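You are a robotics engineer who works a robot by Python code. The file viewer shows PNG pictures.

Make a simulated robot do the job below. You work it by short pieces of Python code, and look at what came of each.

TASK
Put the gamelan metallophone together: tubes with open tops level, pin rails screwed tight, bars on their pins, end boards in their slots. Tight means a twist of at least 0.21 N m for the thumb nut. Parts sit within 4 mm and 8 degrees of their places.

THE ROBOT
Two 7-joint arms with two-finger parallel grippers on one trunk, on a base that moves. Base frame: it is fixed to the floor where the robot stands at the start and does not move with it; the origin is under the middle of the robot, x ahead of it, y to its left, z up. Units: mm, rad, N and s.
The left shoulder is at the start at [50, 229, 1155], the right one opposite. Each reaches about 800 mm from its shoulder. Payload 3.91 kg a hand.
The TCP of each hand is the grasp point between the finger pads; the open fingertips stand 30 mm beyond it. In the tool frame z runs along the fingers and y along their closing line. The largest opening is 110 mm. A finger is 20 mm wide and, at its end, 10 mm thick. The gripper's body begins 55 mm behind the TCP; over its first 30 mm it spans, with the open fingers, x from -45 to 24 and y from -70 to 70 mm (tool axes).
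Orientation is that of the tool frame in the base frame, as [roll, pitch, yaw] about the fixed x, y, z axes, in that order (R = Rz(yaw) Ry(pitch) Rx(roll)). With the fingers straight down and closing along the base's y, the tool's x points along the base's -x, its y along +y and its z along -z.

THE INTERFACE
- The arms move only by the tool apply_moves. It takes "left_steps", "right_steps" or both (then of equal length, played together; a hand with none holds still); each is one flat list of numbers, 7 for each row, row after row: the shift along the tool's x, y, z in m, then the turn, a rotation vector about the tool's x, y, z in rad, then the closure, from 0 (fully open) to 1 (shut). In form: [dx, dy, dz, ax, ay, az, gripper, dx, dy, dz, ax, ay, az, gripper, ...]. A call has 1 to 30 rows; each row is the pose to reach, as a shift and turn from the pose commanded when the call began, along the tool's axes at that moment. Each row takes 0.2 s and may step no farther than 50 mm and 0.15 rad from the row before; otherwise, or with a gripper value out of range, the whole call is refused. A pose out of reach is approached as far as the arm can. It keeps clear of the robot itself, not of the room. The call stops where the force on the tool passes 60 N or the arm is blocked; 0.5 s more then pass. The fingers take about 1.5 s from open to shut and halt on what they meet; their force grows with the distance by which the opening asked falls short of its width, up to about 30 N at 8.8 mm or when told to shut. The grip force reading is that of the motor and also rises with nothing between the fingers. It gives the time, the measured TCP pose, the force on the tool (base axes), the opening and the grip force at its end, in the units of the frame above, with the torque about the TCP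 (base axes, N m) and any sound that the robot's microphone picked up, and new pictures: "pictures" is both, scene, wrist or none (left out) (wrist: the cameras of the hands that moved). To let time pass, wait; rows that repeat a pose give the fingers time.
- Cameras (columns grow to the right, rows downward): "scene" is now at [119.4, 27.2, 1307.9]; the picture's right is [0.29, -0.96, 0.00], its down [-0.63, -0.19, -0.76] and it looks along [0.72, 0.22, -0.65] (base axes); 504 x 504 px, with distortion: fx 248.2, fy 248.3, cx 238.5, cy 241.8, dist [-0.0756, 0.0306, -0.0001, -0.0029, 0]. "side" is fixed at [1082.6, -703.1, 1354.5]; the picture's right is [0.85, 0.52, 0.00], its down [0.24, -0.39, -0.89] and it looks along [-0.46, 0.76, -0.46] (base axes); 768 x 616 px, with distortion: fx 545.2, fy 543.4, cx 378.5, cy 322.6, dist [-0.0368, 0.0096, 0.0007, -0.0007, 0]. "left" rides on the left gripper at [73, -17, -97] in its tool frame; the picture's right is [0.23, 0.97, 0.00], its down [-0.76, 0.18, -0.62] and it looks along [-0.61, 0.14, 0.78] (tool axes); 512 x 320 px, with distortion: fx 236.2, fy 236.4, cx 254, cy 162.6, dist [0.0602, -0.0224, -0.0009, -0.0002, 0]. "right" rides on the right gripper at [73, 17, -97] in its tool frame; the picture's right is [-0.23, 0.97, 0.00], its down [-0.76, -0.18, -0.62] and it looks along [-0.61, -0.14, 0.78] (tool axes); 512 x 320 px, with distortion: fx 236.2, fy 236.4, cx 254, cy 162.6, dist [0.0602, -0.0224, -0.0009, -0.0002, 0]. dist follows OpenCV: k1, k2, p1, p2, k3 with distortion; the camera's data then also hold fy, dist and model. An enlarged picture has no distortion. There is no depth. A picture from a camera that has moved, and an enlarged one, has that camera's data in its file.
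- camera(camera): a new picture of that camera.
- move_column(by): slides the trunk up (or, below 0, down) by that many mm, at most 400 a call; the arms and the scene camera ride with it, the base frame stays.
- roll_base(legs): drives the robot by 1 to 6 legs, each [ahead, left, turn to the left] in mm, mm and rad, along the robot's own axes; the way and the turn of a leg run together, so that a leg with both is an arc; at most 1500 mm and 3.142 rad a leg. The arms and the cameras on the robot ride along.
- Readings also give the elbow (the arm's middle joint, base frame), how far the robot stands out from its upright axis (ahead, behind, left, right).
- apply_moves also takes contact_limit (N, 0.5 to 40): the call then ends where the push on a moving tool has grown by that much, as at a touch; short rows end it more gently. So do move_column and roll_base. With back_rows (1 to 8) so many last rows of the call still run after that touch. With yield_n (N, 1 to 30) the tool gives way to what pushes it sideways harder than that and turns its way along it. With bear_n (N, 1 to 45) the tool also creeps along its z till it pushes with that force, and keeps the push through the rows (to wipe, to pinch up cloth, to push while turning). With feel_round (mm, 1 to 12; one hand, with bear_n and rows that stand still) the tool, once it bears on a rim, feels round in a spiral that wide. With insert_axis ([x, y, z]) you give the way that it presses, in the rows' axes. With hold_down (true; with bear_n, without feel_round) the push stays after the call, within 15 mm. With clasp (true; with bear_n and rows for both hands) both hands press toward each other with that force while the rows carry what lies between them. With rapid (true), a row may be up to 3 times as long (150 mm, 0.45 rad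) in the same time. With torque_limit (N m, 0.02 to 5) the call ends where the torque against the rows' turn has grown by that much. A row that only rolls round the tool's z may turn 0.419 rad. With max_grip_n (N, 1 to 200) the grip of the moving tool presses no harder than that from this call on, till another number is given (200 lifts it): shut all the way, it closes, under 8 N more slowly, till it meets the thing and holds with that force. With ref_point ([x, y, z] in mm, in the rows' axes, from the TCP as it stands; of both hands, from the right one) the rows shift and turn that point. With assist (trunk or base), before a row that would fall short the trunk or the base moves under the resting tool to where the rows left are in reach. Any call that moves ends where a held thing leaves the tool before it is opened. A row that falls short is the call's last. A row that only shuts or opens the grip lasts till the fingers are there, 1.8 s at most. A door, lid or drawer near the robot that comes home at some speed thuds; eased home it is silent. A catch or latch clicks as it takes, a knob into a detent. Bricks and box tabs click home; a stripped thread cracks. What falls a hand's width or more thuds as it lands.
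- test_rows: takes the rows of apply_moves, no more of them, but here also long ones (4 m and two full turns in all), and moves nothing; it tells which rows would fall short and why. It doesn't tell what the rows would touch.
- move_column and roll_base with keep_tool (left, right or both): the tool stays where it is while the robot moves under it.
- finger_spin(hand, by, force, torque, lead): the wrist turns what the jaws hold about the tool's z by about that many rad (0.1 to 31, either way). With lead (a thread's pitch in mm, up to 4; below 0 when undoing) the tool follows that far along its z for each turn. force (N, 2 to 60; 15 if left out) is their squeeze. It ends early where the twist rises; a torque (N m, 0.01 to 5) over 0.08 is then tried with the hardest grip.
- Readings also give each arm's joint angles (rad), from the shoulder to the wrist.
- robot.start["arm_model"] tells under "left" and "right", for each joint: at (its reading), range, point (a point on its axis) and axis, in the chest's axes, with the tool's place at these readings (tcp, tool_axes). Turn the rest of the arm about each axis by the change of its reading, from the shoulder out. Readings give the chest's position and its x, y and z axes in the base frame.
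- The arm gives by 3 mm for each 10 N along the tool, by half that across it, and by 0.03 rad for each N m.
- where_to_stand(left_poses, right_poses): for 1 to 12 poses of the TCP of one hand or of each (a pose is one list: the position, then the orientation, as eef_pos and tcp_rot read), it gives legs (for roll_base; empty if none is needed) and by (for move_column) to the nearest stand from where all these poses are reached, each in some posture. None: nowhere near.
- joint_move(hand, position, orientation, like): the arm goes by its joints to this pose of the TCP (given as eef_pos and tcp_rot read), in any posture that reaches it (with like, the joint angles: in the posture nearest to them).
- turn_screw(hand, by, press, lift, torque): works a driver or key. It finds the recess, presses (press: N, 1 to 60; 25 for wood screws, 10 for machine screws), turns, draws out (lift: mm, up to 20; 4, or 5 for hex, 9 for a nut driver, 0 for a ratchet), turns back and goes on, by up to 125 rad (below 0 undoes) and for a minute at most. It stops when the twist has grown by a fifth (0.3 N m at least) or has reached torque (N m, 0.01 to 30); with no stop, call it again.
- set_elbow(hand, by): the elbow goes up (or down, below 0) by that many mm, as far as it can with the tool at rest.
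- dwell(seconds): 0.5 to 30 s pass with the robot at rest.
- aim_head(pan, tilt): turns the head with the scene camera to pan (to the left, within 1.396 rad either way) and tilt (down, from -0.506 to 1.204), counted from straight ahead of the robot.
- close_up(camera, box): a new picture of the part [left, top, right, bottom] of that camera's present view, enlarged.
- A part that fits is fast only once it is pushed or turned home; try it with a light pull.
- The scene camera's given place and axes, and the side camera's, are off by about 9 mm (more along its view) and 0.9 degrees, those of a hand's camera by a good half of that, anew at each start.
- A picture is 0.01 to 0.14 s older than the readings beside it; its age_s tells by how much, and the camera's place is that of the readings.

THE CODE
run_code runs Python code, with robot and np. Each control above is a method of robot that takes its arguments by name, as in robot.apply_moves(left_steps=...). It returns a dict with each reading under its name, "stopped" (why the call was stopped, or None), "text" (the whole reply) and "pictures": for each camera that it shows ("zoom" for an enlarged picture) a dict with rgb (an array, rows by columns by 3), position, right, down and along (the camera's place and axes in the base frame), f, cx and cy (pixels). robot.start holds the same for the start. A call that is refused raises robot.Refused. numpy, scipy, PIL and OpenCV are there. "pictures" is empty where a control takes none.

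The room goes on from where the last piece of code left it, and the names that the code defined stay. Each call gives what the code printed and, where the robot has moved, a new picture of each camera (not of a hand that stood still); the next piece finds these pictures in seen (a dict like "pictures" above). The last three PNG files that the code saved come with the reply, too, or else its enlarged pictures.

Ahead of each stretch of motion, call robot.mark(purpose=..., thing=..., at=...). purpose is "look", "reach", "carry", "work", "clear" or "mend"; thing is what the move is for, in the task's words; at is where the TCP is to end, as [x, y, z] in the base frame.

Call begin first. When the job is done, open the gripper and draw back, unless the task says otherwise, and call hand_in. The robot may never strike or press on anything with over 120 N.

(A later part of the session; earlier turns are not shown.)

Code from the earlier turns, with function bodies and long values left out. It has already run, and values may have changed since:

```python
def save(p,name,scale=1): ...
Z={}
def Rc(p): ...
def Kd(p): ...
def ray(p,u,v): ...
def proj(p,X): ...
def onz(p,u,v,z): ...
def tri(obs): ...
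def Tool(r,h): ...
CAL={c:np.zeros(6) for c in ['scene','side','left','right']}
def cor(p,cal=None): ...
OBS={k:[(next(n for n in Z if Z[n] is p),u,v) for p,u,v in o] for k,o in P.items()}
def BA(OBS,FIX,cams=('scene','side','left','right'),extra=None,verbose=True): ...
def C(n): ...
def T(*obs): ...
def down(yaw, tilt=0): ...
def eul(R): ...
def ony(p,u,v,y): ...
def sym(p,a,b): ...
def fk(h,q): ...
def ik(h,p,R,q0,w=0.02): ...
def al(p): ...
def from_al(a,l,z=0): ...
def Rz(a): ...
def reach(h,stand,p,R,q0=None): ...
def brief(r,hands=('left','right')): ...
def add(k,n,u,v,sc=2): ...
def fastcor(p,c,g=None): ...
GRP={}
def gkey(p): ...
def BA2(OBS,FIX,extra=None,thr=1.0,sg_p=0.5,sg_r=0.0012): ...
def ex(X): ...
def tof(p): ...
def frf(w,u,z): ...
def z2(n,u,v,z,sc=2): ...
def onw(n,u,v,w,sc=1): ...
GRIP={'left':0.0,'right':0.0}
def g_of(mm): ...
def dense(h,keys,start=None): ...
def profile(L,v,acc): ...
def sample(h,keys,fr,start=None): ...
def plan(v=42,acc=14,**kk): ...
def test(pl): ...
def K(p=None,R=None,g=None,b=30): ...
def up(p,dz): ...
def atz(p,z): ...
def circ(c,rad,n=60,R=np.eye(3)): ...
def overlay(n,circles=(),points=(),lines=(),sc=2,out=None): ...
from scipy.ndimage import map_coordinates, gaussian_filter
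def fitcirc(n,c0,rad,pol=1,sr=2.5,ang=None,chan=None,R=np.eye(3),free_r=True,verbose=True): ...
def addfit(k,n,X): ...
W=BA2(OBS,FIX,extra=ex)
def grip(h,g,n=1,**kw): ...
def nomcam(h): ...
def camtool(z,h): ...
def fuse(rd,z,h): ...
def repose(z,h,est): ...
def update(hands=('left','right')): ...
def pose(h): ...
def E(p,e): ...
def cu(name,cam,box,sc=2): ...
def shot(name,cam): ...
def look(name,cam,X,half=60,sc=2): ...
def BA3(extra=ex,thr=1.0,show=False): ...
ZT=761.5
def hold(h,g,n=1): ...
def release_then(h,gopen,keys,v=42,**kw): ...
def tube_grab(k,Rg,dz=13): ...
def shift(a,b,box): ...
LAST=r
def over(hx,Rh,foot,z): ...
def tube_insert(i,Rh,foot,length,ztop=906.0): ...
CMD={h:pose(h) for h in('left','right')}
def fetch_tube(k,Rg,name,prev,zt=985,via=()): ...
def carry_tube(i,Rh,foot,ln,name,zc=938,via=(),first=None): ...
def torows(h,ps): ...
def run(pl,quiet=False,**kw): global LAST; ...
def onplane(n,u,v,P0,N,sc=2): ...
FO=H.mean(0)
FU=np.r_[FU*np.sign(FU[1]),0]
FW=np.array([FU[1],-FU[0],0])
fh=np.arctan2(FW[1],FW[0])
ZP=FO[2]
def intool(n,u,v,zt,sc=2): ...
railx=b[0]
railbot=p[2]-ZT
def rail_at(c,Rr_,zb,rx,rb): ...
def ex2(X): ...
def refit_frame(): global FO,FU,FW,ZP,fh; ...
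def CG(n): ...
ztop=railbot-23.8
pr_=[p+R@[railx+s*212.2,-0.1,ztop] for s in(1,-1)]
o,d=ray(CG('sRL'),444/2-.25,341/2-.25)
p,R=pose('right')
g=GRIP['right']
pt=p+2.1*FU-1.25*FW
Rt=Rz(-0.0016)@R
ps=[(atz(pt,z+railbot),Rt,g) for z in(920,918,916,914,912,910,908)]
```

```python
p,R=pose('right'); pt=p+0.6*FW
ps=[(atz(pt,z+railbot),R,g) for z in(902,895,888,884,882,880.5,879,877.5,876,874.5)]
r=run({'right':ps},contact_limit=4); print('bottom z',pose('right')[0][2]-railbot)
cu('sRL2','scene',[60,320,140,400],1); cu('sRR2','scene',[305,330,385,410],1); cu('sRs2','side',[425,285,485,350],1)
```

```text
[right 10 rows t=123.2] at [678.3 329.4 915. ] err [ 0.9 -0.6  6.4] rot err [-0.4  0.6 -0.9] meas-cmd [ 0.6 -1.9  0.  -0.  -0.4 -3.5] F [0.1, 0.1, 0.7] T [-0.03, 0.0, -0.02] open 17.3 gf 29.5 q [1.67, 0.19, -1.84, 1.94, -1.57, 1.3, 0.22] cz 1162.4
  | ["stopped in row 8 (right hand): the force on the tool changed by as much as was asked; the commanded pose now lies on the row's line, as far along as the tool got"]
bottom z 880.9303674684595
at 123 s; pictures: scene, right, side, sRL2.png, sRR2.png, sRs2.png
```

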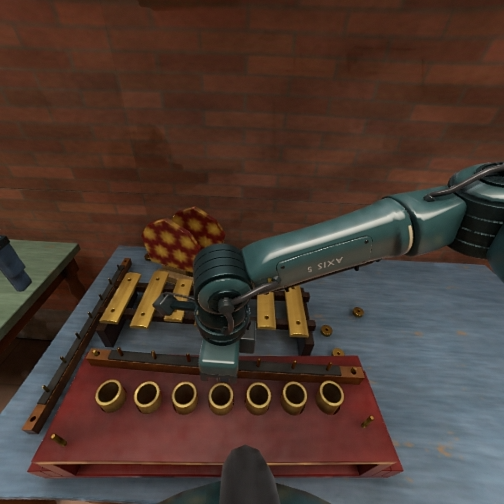

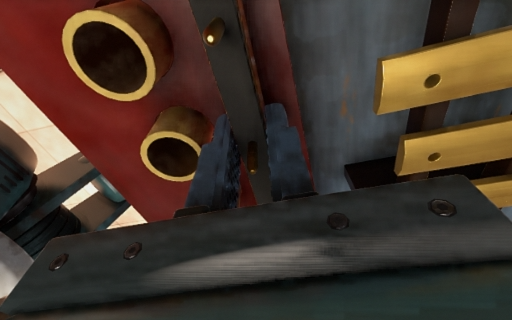

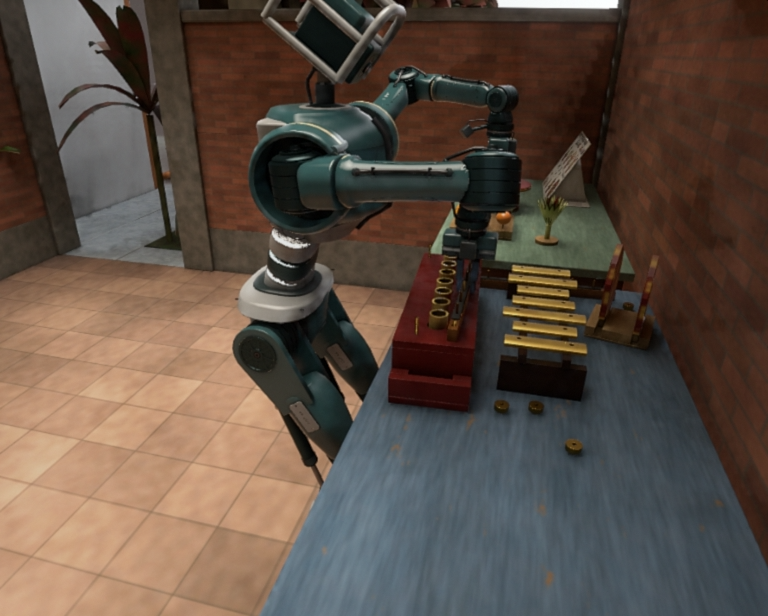

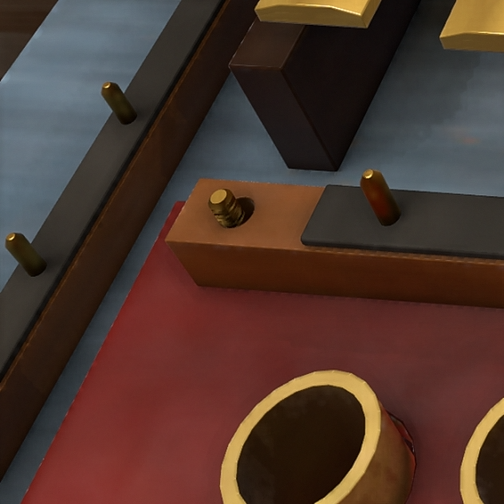

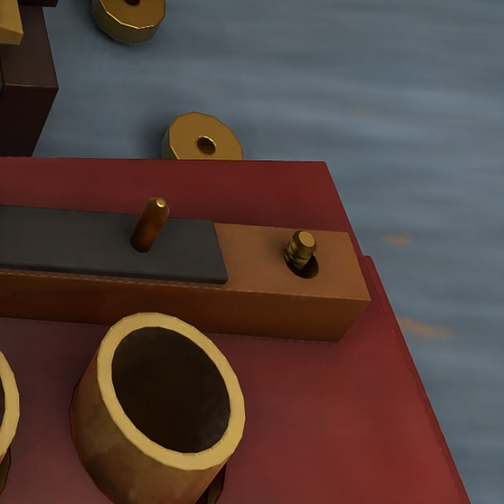

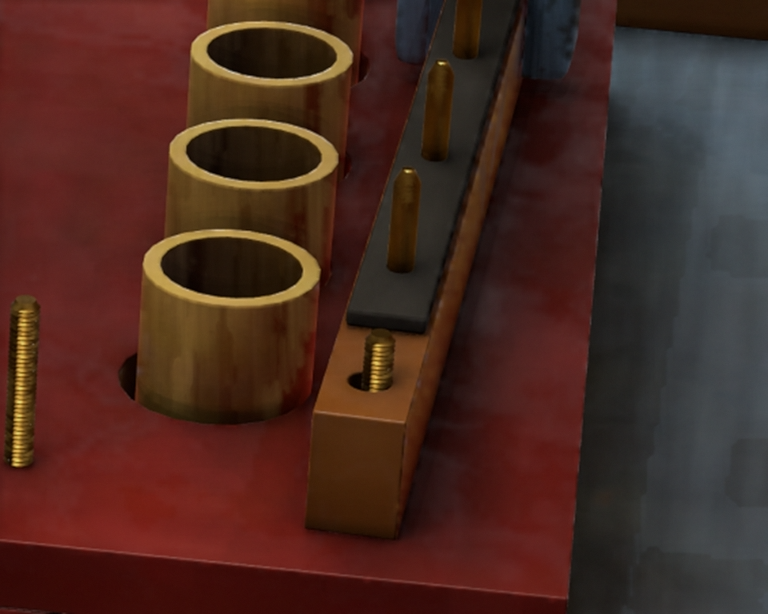

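```python
for k in('k5n','k6n','k6f','k7n','k7f'): addfit(k,'rR4',fitcirc('rR4',W[k]+1.4*FU,4.4,pol=1,sr=1.5,verbose=False))
# thread pitch from the side close-up
im=np.asarray(Z['sRs2']['rgb']).astype(float).mean(2); zs=np.arange(882,912,0.05); q=proj(CG('sRs2'),[atz(W['stud_RN_top'],z) for z in zs]); v=np.mean([map_coordinates(im,[q[:,1],q[:,0]+d],order=1) for d in range(-5,6)],axis=0); v-=gaussian_filter(v,25)
f=np.fft.rfftfreq(8192,0.05); A=np.abs(np.fft.rfft(v*np.hanning(len(v)),8192)); m=f>0.35; print('pitch',1/f[m][A[m].argmax()])
p,R=pose('right'); robot.mark(purpose='clear',thing='back pin rail',at=up(p,60).tolist()); grip('right',g_of(26),quiet=True)
nC=W['nutC']; RN_=down(0.3); robot.mark(purpose='reach',thing='thumb nut',at=atz(nC,797).tolist())
pl=plan(right=[K(atz(p,990),R,b=35),K(atz(nC-60*FW+20*FU,965),down(0.1),g_of(44),b=70),K(atz(nC,880),RN_,b=30),K(atz(nC,828))]); test(pl); run(pl)
look('rNC','right',nC,half=45)
```

```text
pitch 1.003921568627451
every row is in reach
[right 19 rows t=128.1] at [992.3  72.9 829.9] err [ 0.3 -0.6  1.9] rot err [ 4.3 -0.  -2. ] meas-cmd [ 0.3 -0.6  1.9  4.3 -0.  -2. ] F [-1.4, 1.1, -0.6] T [0.0, 0.01, 0.03] open 44.4 gf 0.1 q [1.43, 0.8, -1.81, 1.26, -1.56, 1.21, -2.63] cz 1162.2
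at 128 s; pictures: scene, right, side, rNC.png
```

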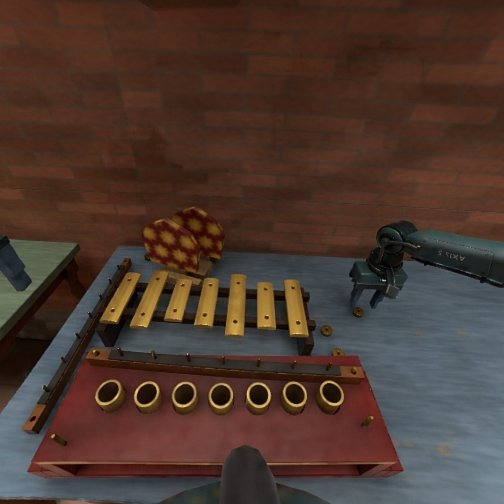

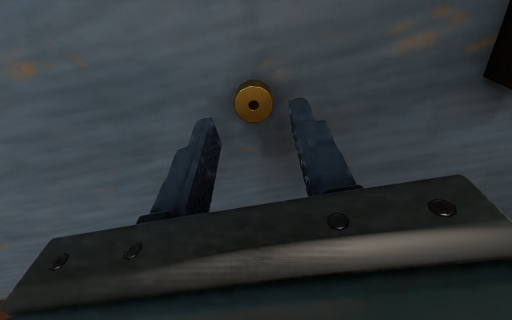

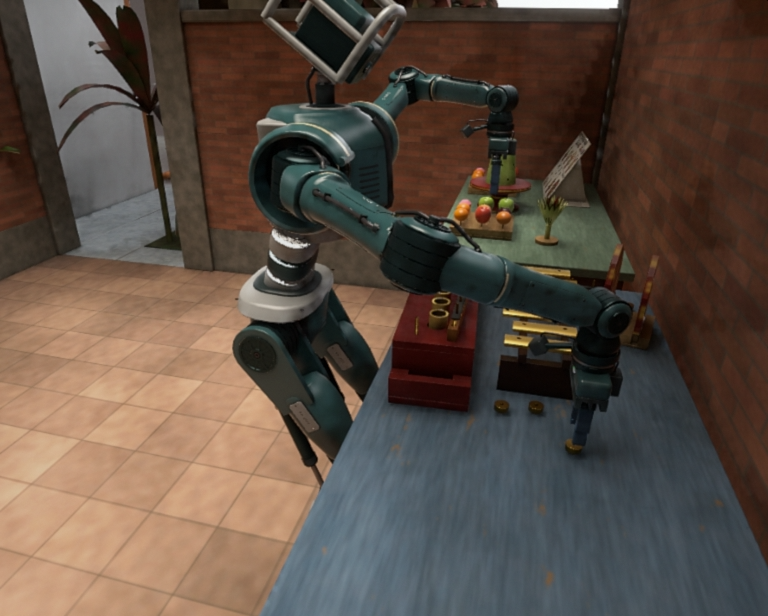

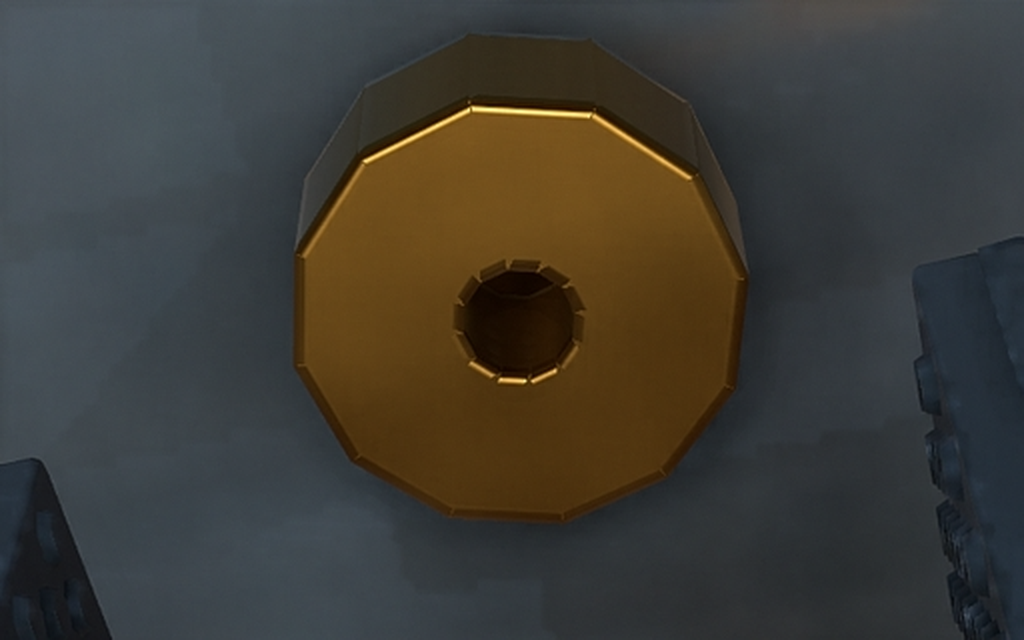

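```python
zn=W['nutC'][2]
X=z2('rNC',519,322,zn); print(X,X-nC)
V=np.array([z2('rNC',u,v,zn-0.6) for u,v in[(470,97),(596,103),(698,171),(748,275),(736,389),(667,478),(565,522),(451,519),(353,461),(294,367),(296,252),(359,158)]])
cV=V.mean(0); ang=np.arctan2(V[:,1]-cV[1],V[:,0]-cV[0]); a12=np.angle(np.exp(12j*ang).mean())/12; print(cV,np.linalg.norm((V-cV)[:,:2],axis=1).round(2),a12)
for i,(u,v) in enumerate([(470,34),(591,40),(689,103)]):
    o,d=ray(C('rNC'),u/2-.25,v/2-.25); s=((V[i]-o)[:2]@d[:2])/(d[:2]@d[:2]); print('side bottom z',(o+s*d)[2])
cu('sN','side',[480,385,560,430],1)
```

```text
[991.8  73.3 775.8] [-0.1 -0.2  0. ]
[992.1  73.3 775.2] [14.2 14.2 14.1 14.  14.1 14.1 14.1 14.2 14.  14.1 14.1 13.9] -0.24935341900538818
side bottom z 765.0946405876903
side bottom z 765.1087226351004
side bottom z 764.6867002801515
at 128 s; pictures: sN.png
```

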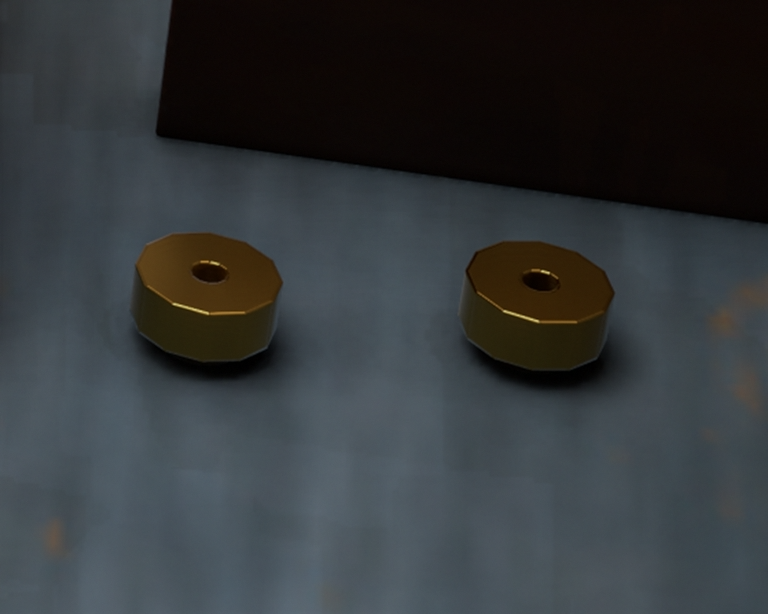

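```python
NUTTOP=775.8
def nut_center(n,h,X0,z=None):
    X=fitcirc(n,X0,3.45,pol=1,sr=1.2,verbose=False,R=np.eye(3))
    return X
Rg=down(0.0125); tgt=atz((X+cV)/2,796.5)
pl=plan(right=[K(tgt,Rg)]); pl['right'].append((tgt,Rg,1.0)); run(pl)
p,R=pose('right'); look('rNCg','right',atz(p,NUTTOP),half=45)
```

```text
[right 6 rows t=130.1] at [991.5  74.2 795.2] err [-0.5  0.9 -1.3] rot err [-3.8 -1.4  0.4] meas-cmd [-0.2  0.5  0.2 -0.6 -1.4 -1.1] F [-0.3, 0.3, 0.2] T [0.0, -0.01, -0.01] open 25.3 gf 30.2 q [1.38, 0.76, -1.85, 1.19, -1.55, 1.14, -2.35] cz 1162.4
at 130 s; pictures: scene, right, side, rNCg.png
```

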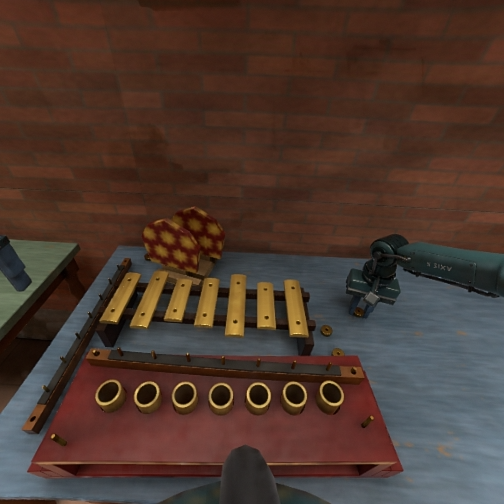

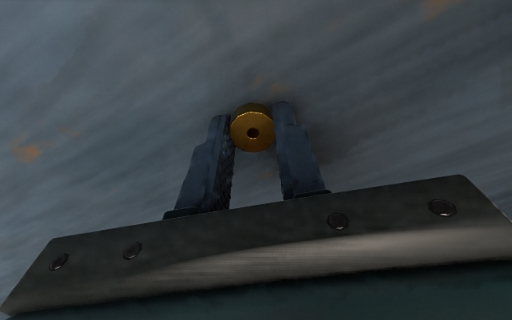

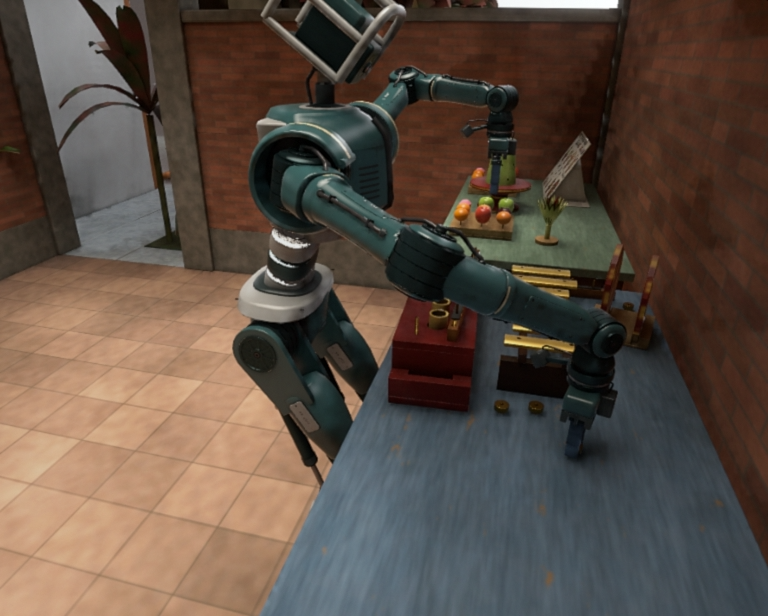

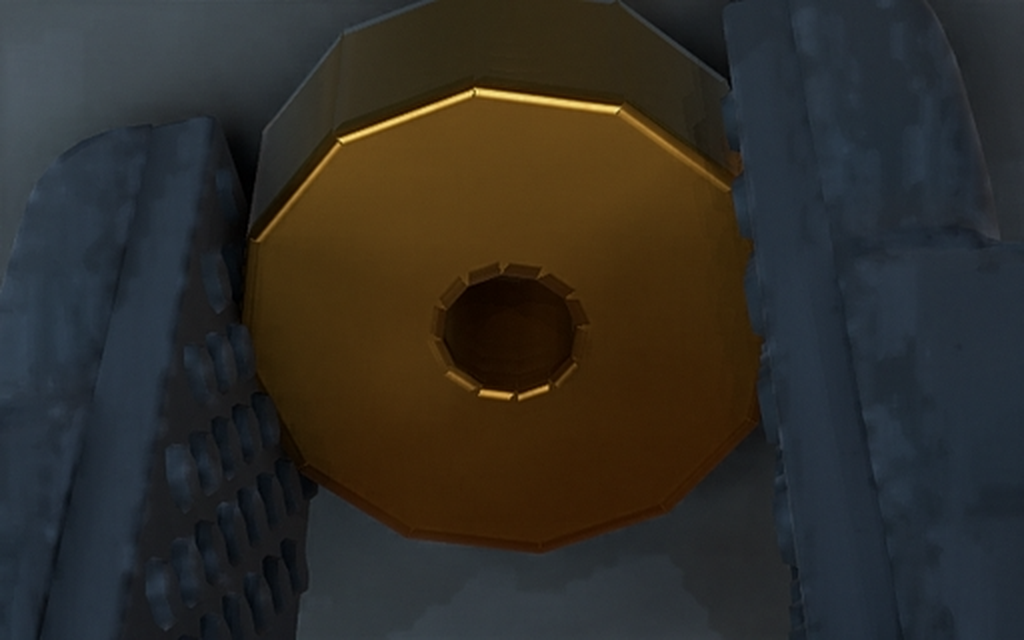

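```python
ntop=intool('rNCg',510,332,p[2]-NUTTOP); print(ntop.round(2).tolist()); nbot=ntop+R.T@np.array([0,0,ZT-NUTTOP])
ST={k:W[f'stud_{k}_top'].copy() for k in('RN','RF','LN','LF')}
RS=down(1.15); s=ST['RF']
robot.mark(purpose='carry',thing='thumb nut',at=over(s,RS,nbot,913).tolist())
pl=plan(right=[K(atz(p-25*FW,975),Rg,b=90),K(over(s,RS,nbot,958),RS,b=15),K(over(s,RS,nbot,944))]); test(pl); run(pl)
p,R=pose('right'); look('rS1','right',[s,p+R@ntop],half=40); overlay('rS1',points=[s,p+R@ntop],circles=[(s,2)])
```

```text
[-0.22, -0.34, 19.45]
every row is in reach
[right 16 rows t=133.7] at [738.4 127.2 977.8] err [-1.2 -0.6  0.1] rot err [-2.9  3.7  3.9] meas-cmd [-1.2 -0.6  0.1 -2.9  3.7  3.9] F [0.7, 0.0, -0.5] T [0.05, -0.01, -0.01] open 25.3 gf 30.2 q [1.74, 1.0, -1.74, 2.36, -1.52, 1.49, -2.6] cz 1161.9
at 134 s; pictures: scene, right, side, rS1.png
```

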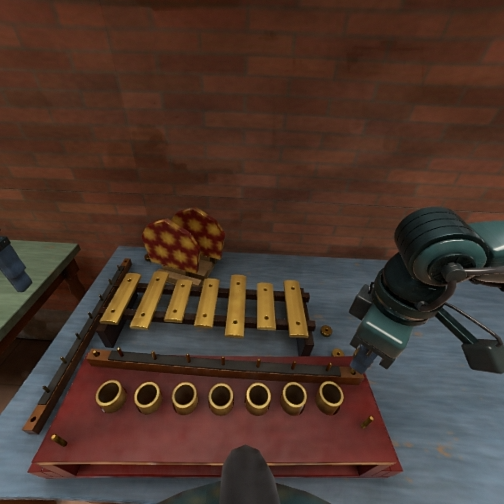

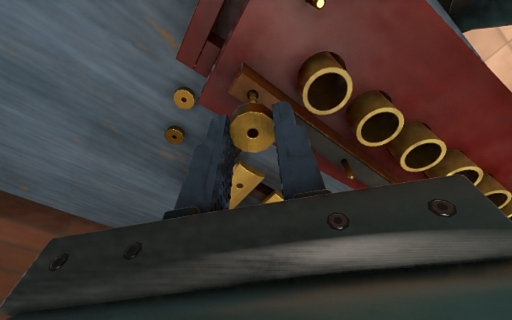

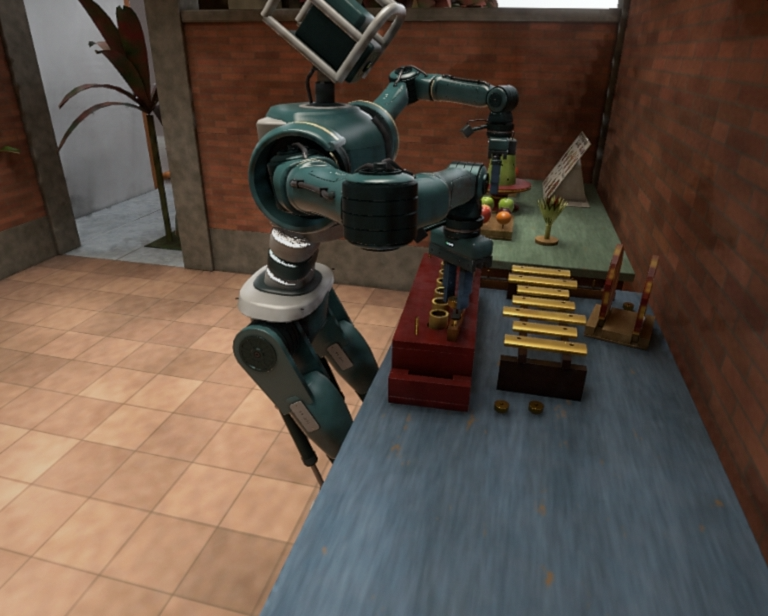

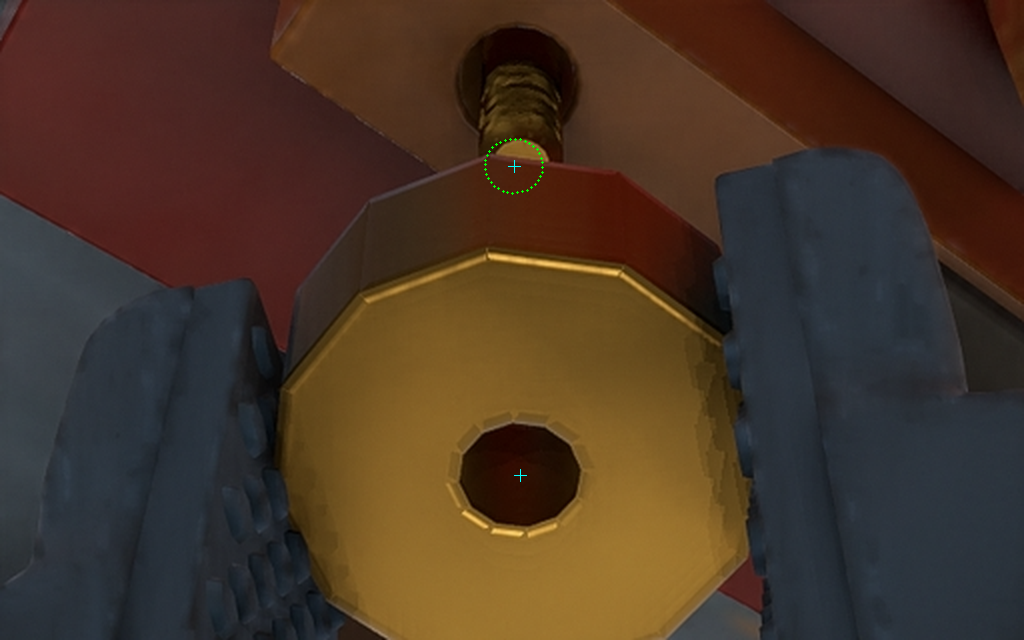

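```python
sm=z2('rS1',521,166,s[2]); print(sm-s)
g=GRIP['right']; zs=[935,926,920,918,916.5,915.5,914.5,913.5,912.5,911.5,910.5,909.5,908.5,907.5]
r=run({'right':[(over(sm,RS,nbot,z),RS,g) for z in zs]},contact_limit=3)
p,R=pose('right'); print('nut bottom',p+R@nbot,'stud',s)
look('rS2','right',[atz(s,903),p+R@ntop],half=50); overlay('rS2',points=[s,p+R@ntop])
cu('sS2','side',[425,295,485,345],1)
```

```text
[-0.4  0.3  0. ]
[right 14 rows t=136.0] at [740.  128.8 949.9] err [0.9 0.6 8.7] rot err [-0.4 -4.7 -6.8] meas-cmd [ 0.   0.1 -0.  -2.6 -2.  -3.9] F [-1.1, 0.3, -0.6] T [-0.02, 0.02, -0.02] open 25.3 gf 29.1 q [1.68, 0.99, -1.78, 2.35, -1.62, 1.45, -2.58] cz 1161.9
  | ["stopped in row 7 (right hand): the force on the tool changed by as much as was asked; the commanded pose now lies on the row's line, as far along as the tool got"]
nut bottom [740.5 128.9 916.2] stud [739.9 128.  915.5]
at 136 s; pictures: scene, right, side, rS2.png, sS2.png
```

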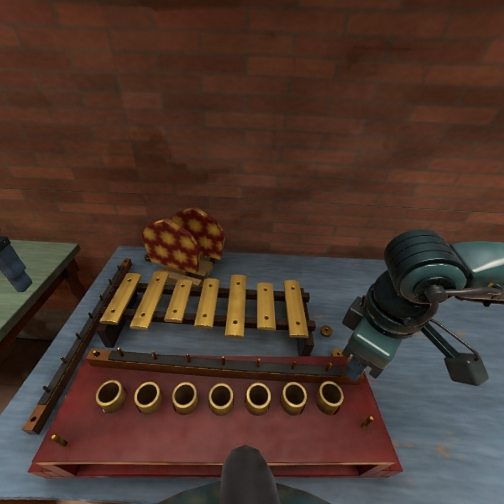

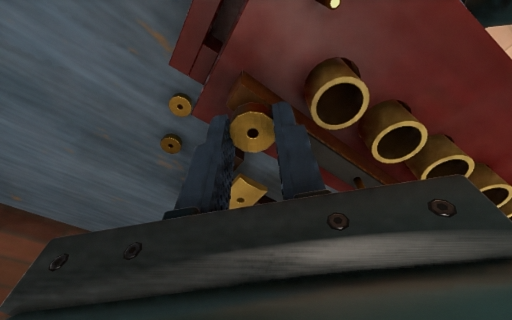

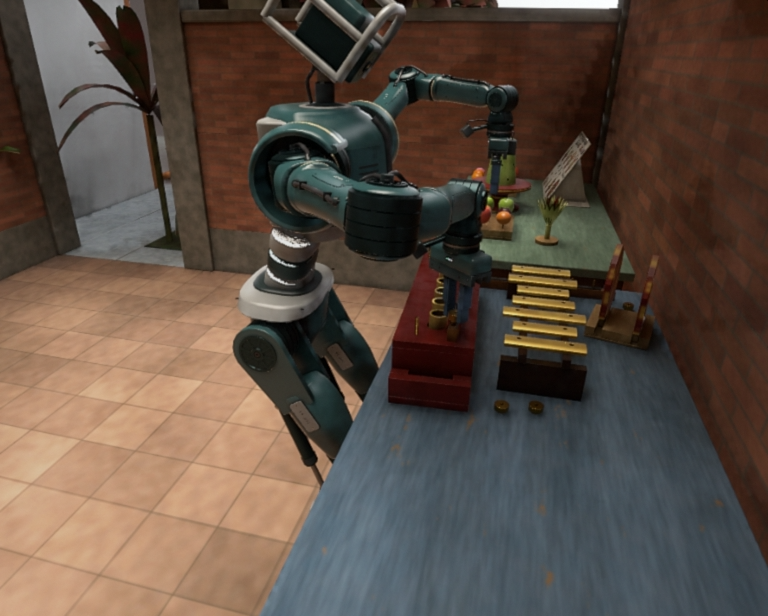

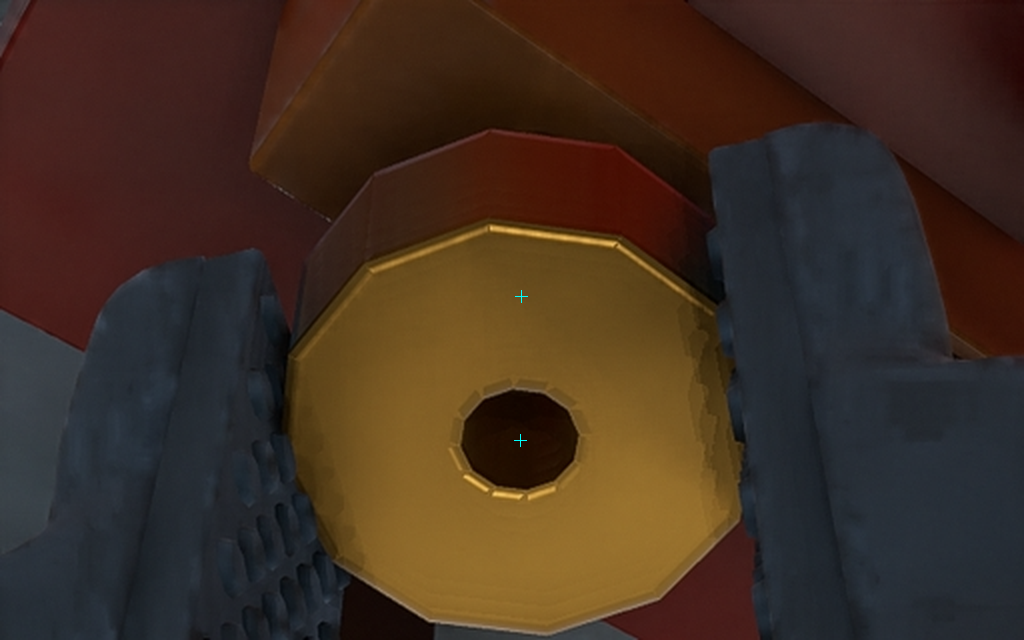

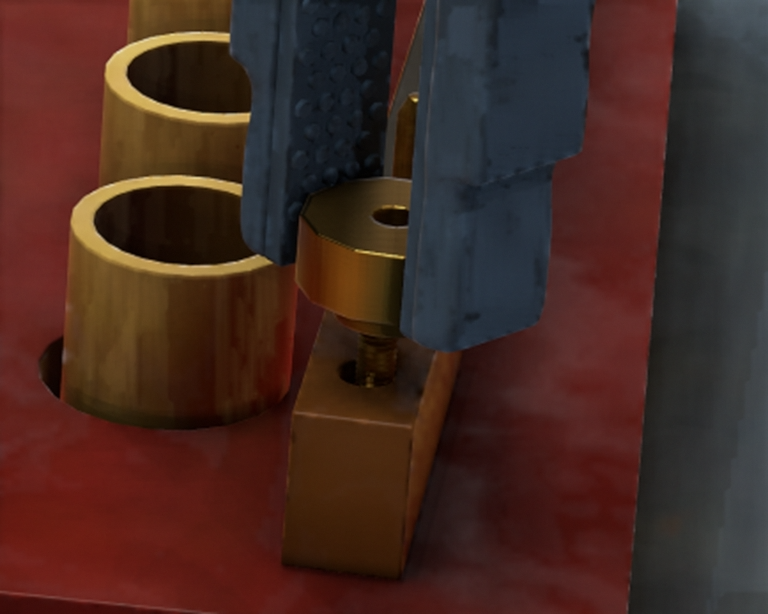

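```python
zr=ZP+23.8
c1=z2('rS1',272,58,zr); c2_=z2('rS2',251,166,zr); print('corner shift',c2_-c1)
print('nut axis minus stud (hand cam)',(p+R@nbot)-(sm+(c2_-c1)))
o,d=ray(CG('sS2'),393,215); k=((p+R@ntop)-o)@d; X=o+k*d; print('side',X-s, tof(X)-tof(s))
o,d=ray(CG('sS2'),377,370); k=(atz(s,905)-o)@d; X2=o+k*d; print('side stud',X2-atz(s,905), 'offset along picture right',(X-X2)[:2]@np.array([.94,.34]))
```

```text
corner shift [-0.  -0.2  0. ]
nut axis minus stud (hand cam) [1.1 0.8 0.7]
side [ 0.3  1.1 15.5] [ 0.7  0.9 15.5]
side stud [0.1 0.3 0.5] offset along picture right 0.47495320802784363
at 136 s; pictures: none, as the robot has not moved
```

```python
robot.mark(purpose='work',thing='thumb nut',at=atz(s,937).tolist())
p,R=pose('right'); pt=p+np.array([-0.85,-0.7,0]); R0_=RS
r=run({'right':[(pt,R0_,g)]*3},bear_n=5); print(pose('right')[0]+pose('right')[1]@nbot)
cu('sS3','side',[425,295,485,345],1)
```

```text
[right 3 rows t=137.1] at [739.3 128.4 945.7] err [ 0.1  0.3 -4.2] rot err [ 7.6 -1.4  3.8] meas-cmd [ 0.   0.   0.   5.7 -2.9  0.9] F [-1.1, 0.2, -1.4] T [0.04, 0.01, -0.03] open 25.4 gf 30.2 q [1.66, 1.0, -1.78, 2.35, -1.64, 1.43, -2.59] cz 1161.9
[739.7 128.7 912. ]
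at 137 s; pictures: scene, right, side, sS3.png
```

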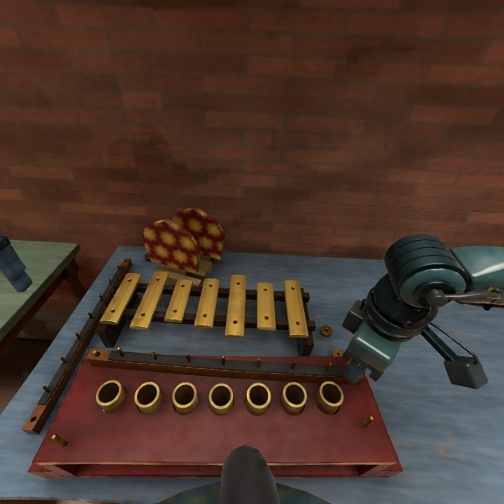

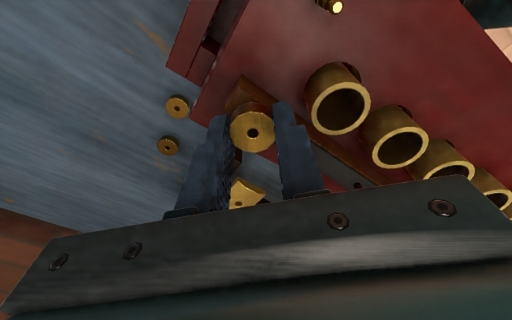

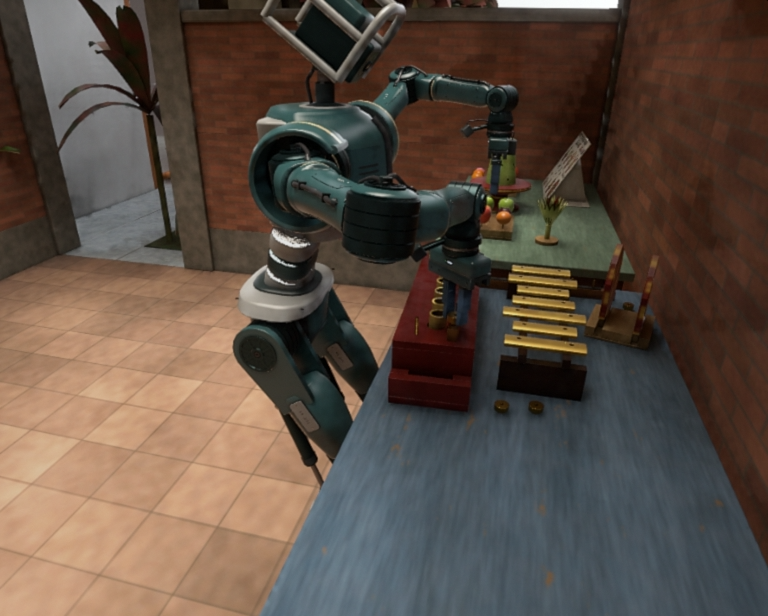

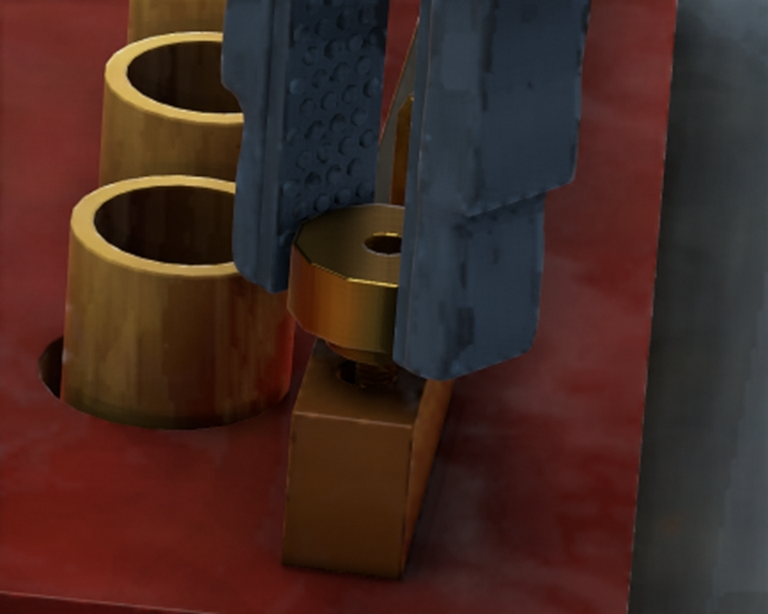

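```python
def raw(h,rows,**kw):
    global LAST
    r=robot.apply_moves(**{h+'_steps':[float(x) for row in rows for x in row]},**kw); after(h,r); GRIP[h]=rows[-1][6]; return r
def after(h,r,show=True):
    global LAST
    LAST=r; update()
    for hh in ([h] if h else ['left','right']):
        CMD[hh]=pose(hh); p,R=pose(hh)
        if show: print(f"[{hh} t={r['time_s']}] at {p} tilt {(R[:2,2]*1000).round(1)} F {r[hh+'_ft_force']} T {r[hh+'_torque']} open {r[hh+'_opening']} gf {r[hh+'_gripper_force']} q {np.round(r[hh+'_joint angles'],2).tolist()} cz {r['chest position'][2]}")
    extra=[l for l in r['text'].split('\n') if not any(l.startswith(k) for k in('time_s','left_','right_','trunk travel','robot x','stands out','chest ','head pan','right joints allow','left joints allow'))]
    if extra or r['stopped']: print('  |',extra or r['stopped'])
angs=[0,0,0]+list(np.cumsum([.15,.3]+[.38]*11+[.25,.1]))
r=raw('right',[[0,0,0,0,0,a,1.0] for a in angs],bear_n=4)
p,R=pose('right'); print('nut bottom',p+R@nbot)
cu('sS3','side',[425,295,485,345],1)
```

```text
[right t=141.4] at [739.9 127.5 944.9] tilt [3.1 1.2] F [-0.6, -0.1, 2.3] T [-0.01, 0.06, 0.03] open 25.2 gf 29.7 q [1.4, 1.0, -1.51, 2.35, -1.69, 1.58, 2.38] cz 1162.0
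nut bottom [740.  127.9 911.1]
at 141 s; pictures: scene, right, side, sS3.png
```

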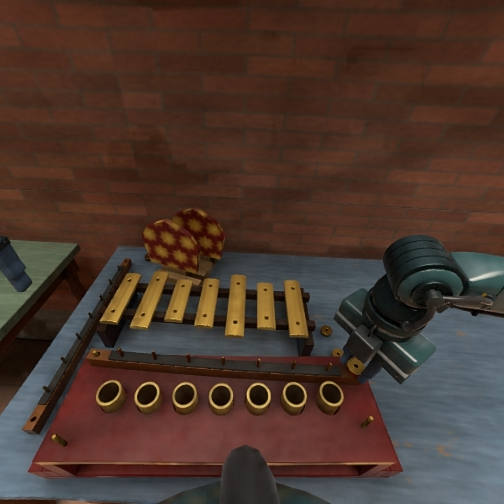

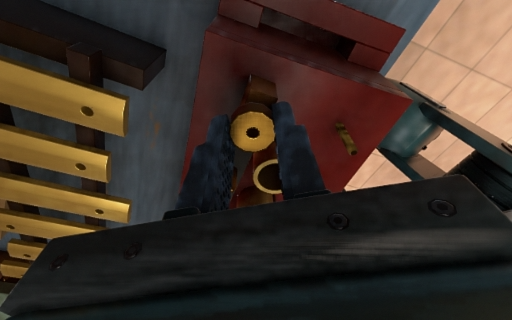

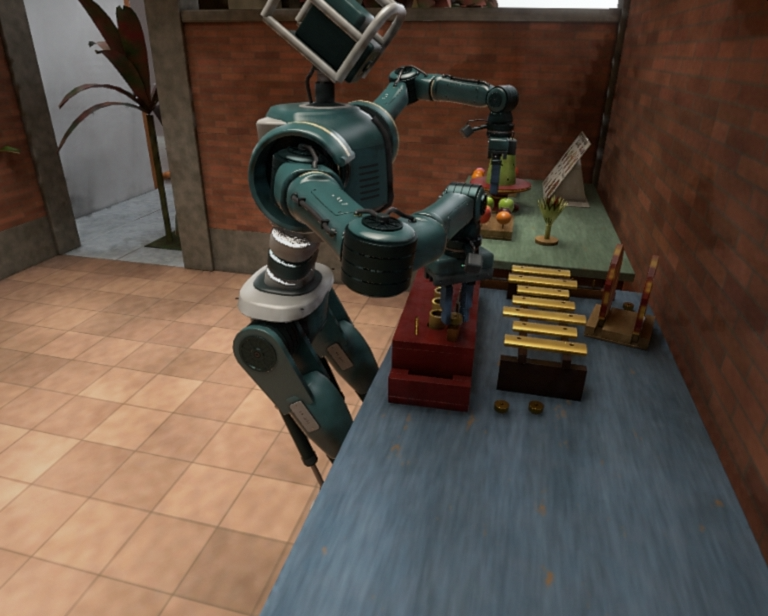

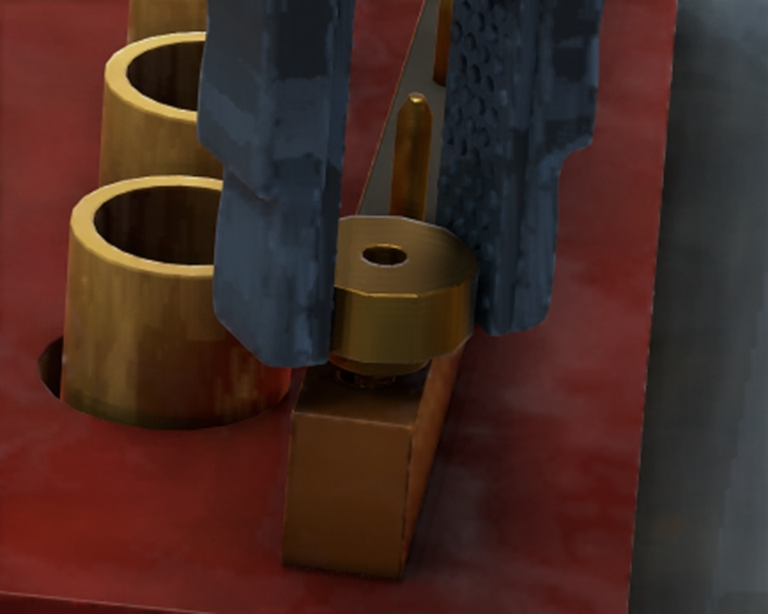

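```python
go=g_of(36)
back=-np.cumsum([.15,.3]+[.39]*10+[.25,.112])
raw('right',[[0,0,0,0,0,0,go],[0,0,-0.0015,0,0,0,go]]+[[0,0,-0.0015,0,0,a,go] for a in back])
def spin(h,by=31,torque=0.30,force=15):
    r=robot.finger_spin(hand=h,by=by,force=force,torque=torque,lead=1.0); after(h,r); GRIP[h]=g_of(r[h+'_opening']); return r
r=spin('right'); print(r['text'])
cu('sS3','side',[425,295,485,345],1)
```

```text
[right t=145.2] at [739.5 127.3 944.7] tilt [-3.7  2.5] F [0.0, -0.2, -0.5] T [0.02, -0.02, 0.03] open 36.1 gf 0.0 q [1.5, 1.0, -1.62, 2.35, -1.66, 1.52, -2.33] cz 1162.3
[right t=204.5] at [738.7 129.3 940.1] tilt [ 6.5 -2.2] F [1.1, 1.0, 0.9] T [0.03, 0.04, -0.02] open 40.4 gf 0.1 q [0.81, 0.85, -0.87, 2.35, -1.87, 1.96, 2.48] cz 1162.3
  | ['fingers rolled: 20.595', 'strokes: 7']
time_s: 204.5
left_eef_pos: [598.0, 671.9, 1065.8]
left_tcp_rot: [-3.141, 0.001, -2.794]
left_ft_force: [0.4, -0.4, 0.6]
left_mean force: [-0.19, -0.11, -0.19]
left_torque: [0.03, 0.0, 0.02]
left_opening: 110.1
left_gripper_force: 0.0
left_joint angles: [-0.339, 1.944, 0.442, 2.007, 1.923, -1.492, 0.567]
left_elbow: [303.4, 719.1, 1271.9]
right_eef_pos: [738.7, 128.9, 939.7]
right_tcp_rot: [-3.138, -0.006, -0.867]
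right_ft_force: [1.1, 1.0, 0.9]
right_mean force: [0.03, -0.07, -0.02]
right_torque: [0.03, 0.04, -0.02]
right_opening: 40.4
right_gripper_force: 0.1
right_joint angles: [0.813, 0.848, -0.871, 2.351, -1.874, 1.955, 2.482]
right_elbow: [732.0, -154.5, 1022.7]
trunk travel left (down, up): [-383.0, 120.0]
robot x, y, heading: [375.6, 200.0, 0.347]
stands out: [417.0, 295.0, 586.0, 522.0]
chest position: [375.3, 198.3, 1162.3]
chest axes: [[0.9404, 0.3401, 0.0], [-0.3401, 0.9404, 0.0], [0.0, 0.0, 1.0]]
head pan, tilt: [0.0, 0.661]
fingers rolled: 20.595
strokes: 7
at 205 s; pictures: scene, right, side, sS3.png
```

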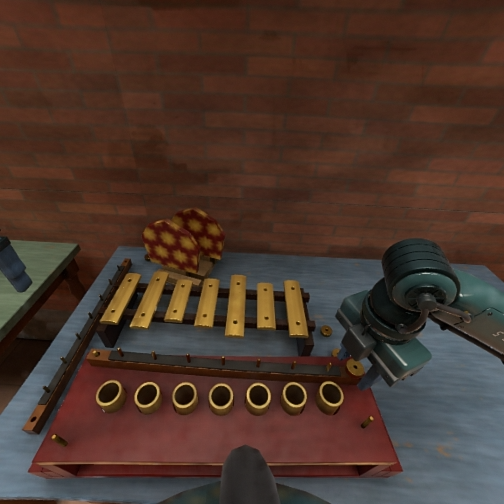

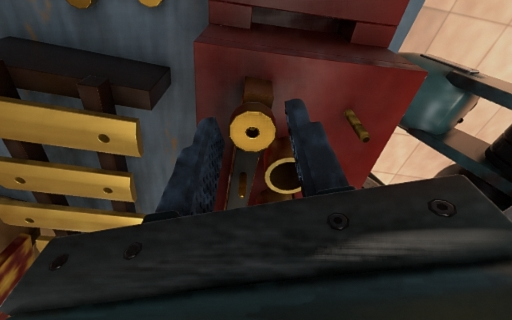

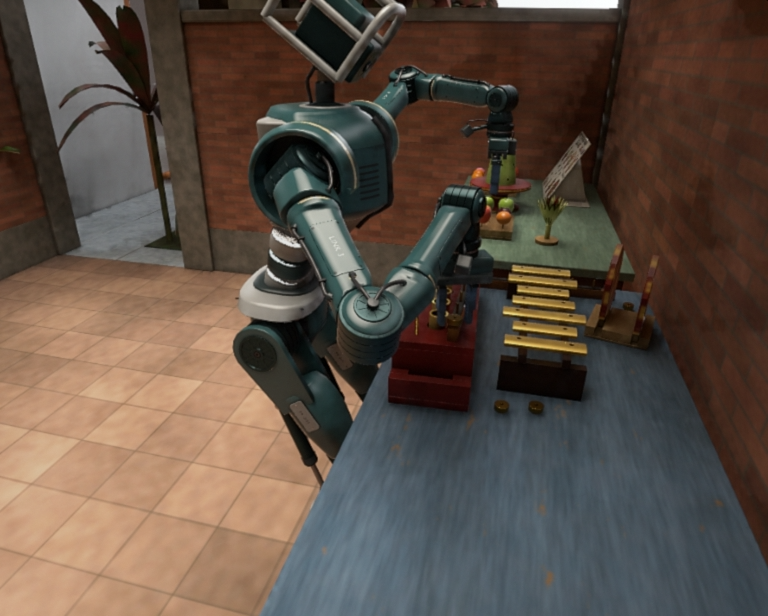

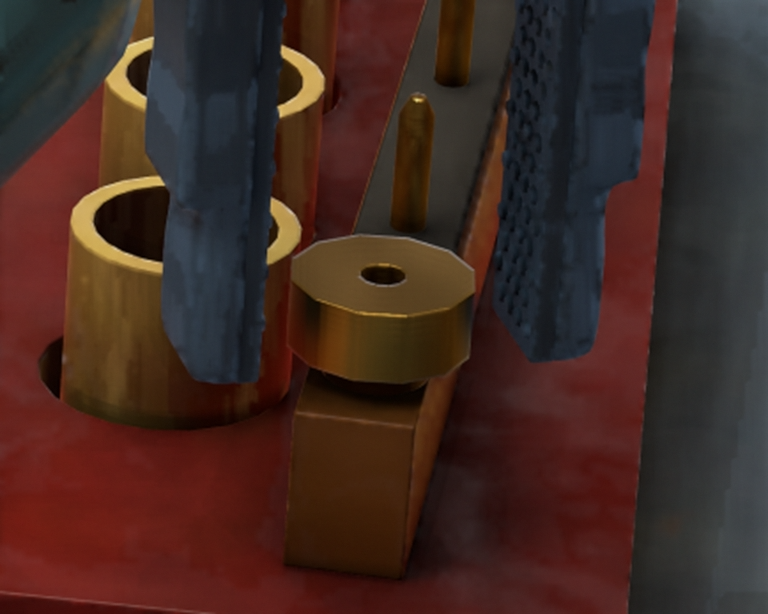

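```python
def nut_pose(n,h,X0,show=True):
    # fits the twelve-sided top face: centre and height from its known size
    look(n,h,X0,half=50,sc=0); X=np.array(X0,float)
    Xh=fitcirc(n,X,3.45,pol=1,sr=2.0,verbose=False); Xh=fitcirc(n,Xh,3.45,pol=1,sr=1.0,verbose=show)
    if show: overlay(n,circles=[(Xh,3.45),(Xh,13.9)])
    return Xh
p,R=pose('right'); X=nut_pose('rS4','right',atz(p,920.4)); print(R.T@(X-p), X-s)
```

```text
fit rS4: [739.24, 129.47, 920.4] d=[-0.01, 0.01] r=3.96 inl=68/72
[ 0.1 -0.5 19.7] [-0.6  1.5  4.9]
at 205 s; pictures: rS4.png
```

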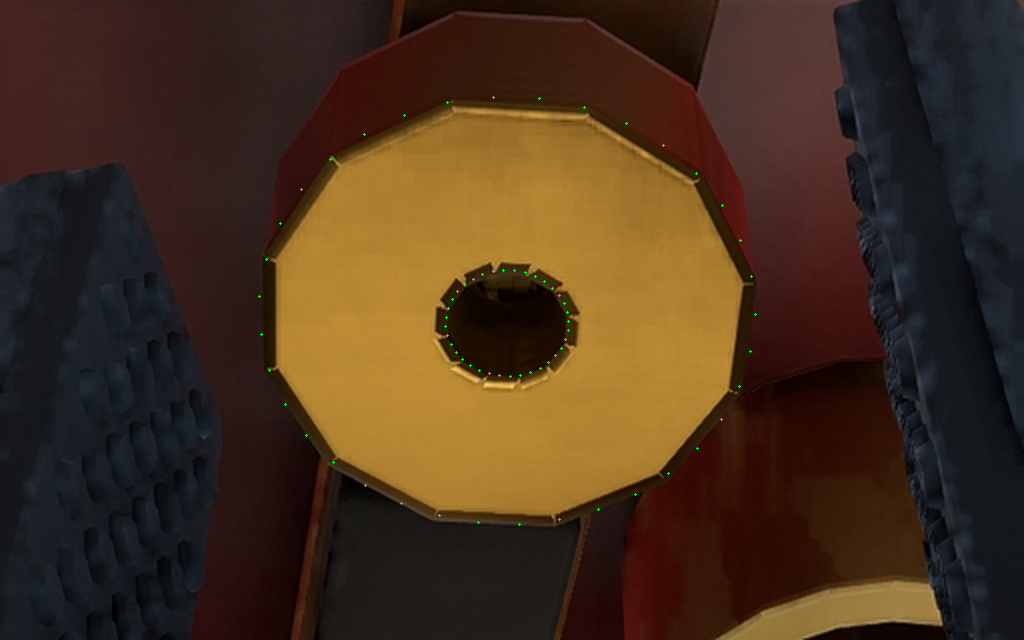

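```python
raw('right',[[0,-0.0003,-0.0015,0,0,0,GRIP['right']]])
r=spin('right')
cu('sS3','side',[425,295,485,345],1)
```

```text
[right t=205.0] at [740.9 130.  941.7] tilt [ 7.2 -2.5] F [-0.5, 0.9, 0.3] T [0.04, 0.01, 0.01] open 40.4 gf 0.0 q [0.84, 0.86, -0.9, 2.35, -1.86, 1.94, 2.49] cz 1161.5
[right t=238.6] at [738.7 127.8 940.3] tilt [2.2 0.9] F [-0.2, 0.0, -0.3] T [-0.02, 0.02, -0.02] open 41.2 gf 0.0 q [0.92, 0.9, -0.98, 2.35, -1.83, 1.87, 0.88] cz 1161.6
  | ['fingers rolled: 4.625', 'strokes: 4', 'stopped: the twist at the wrist rose to the torque asked for']
at 239 s; pictures: scene, right, side, sS3.png
```

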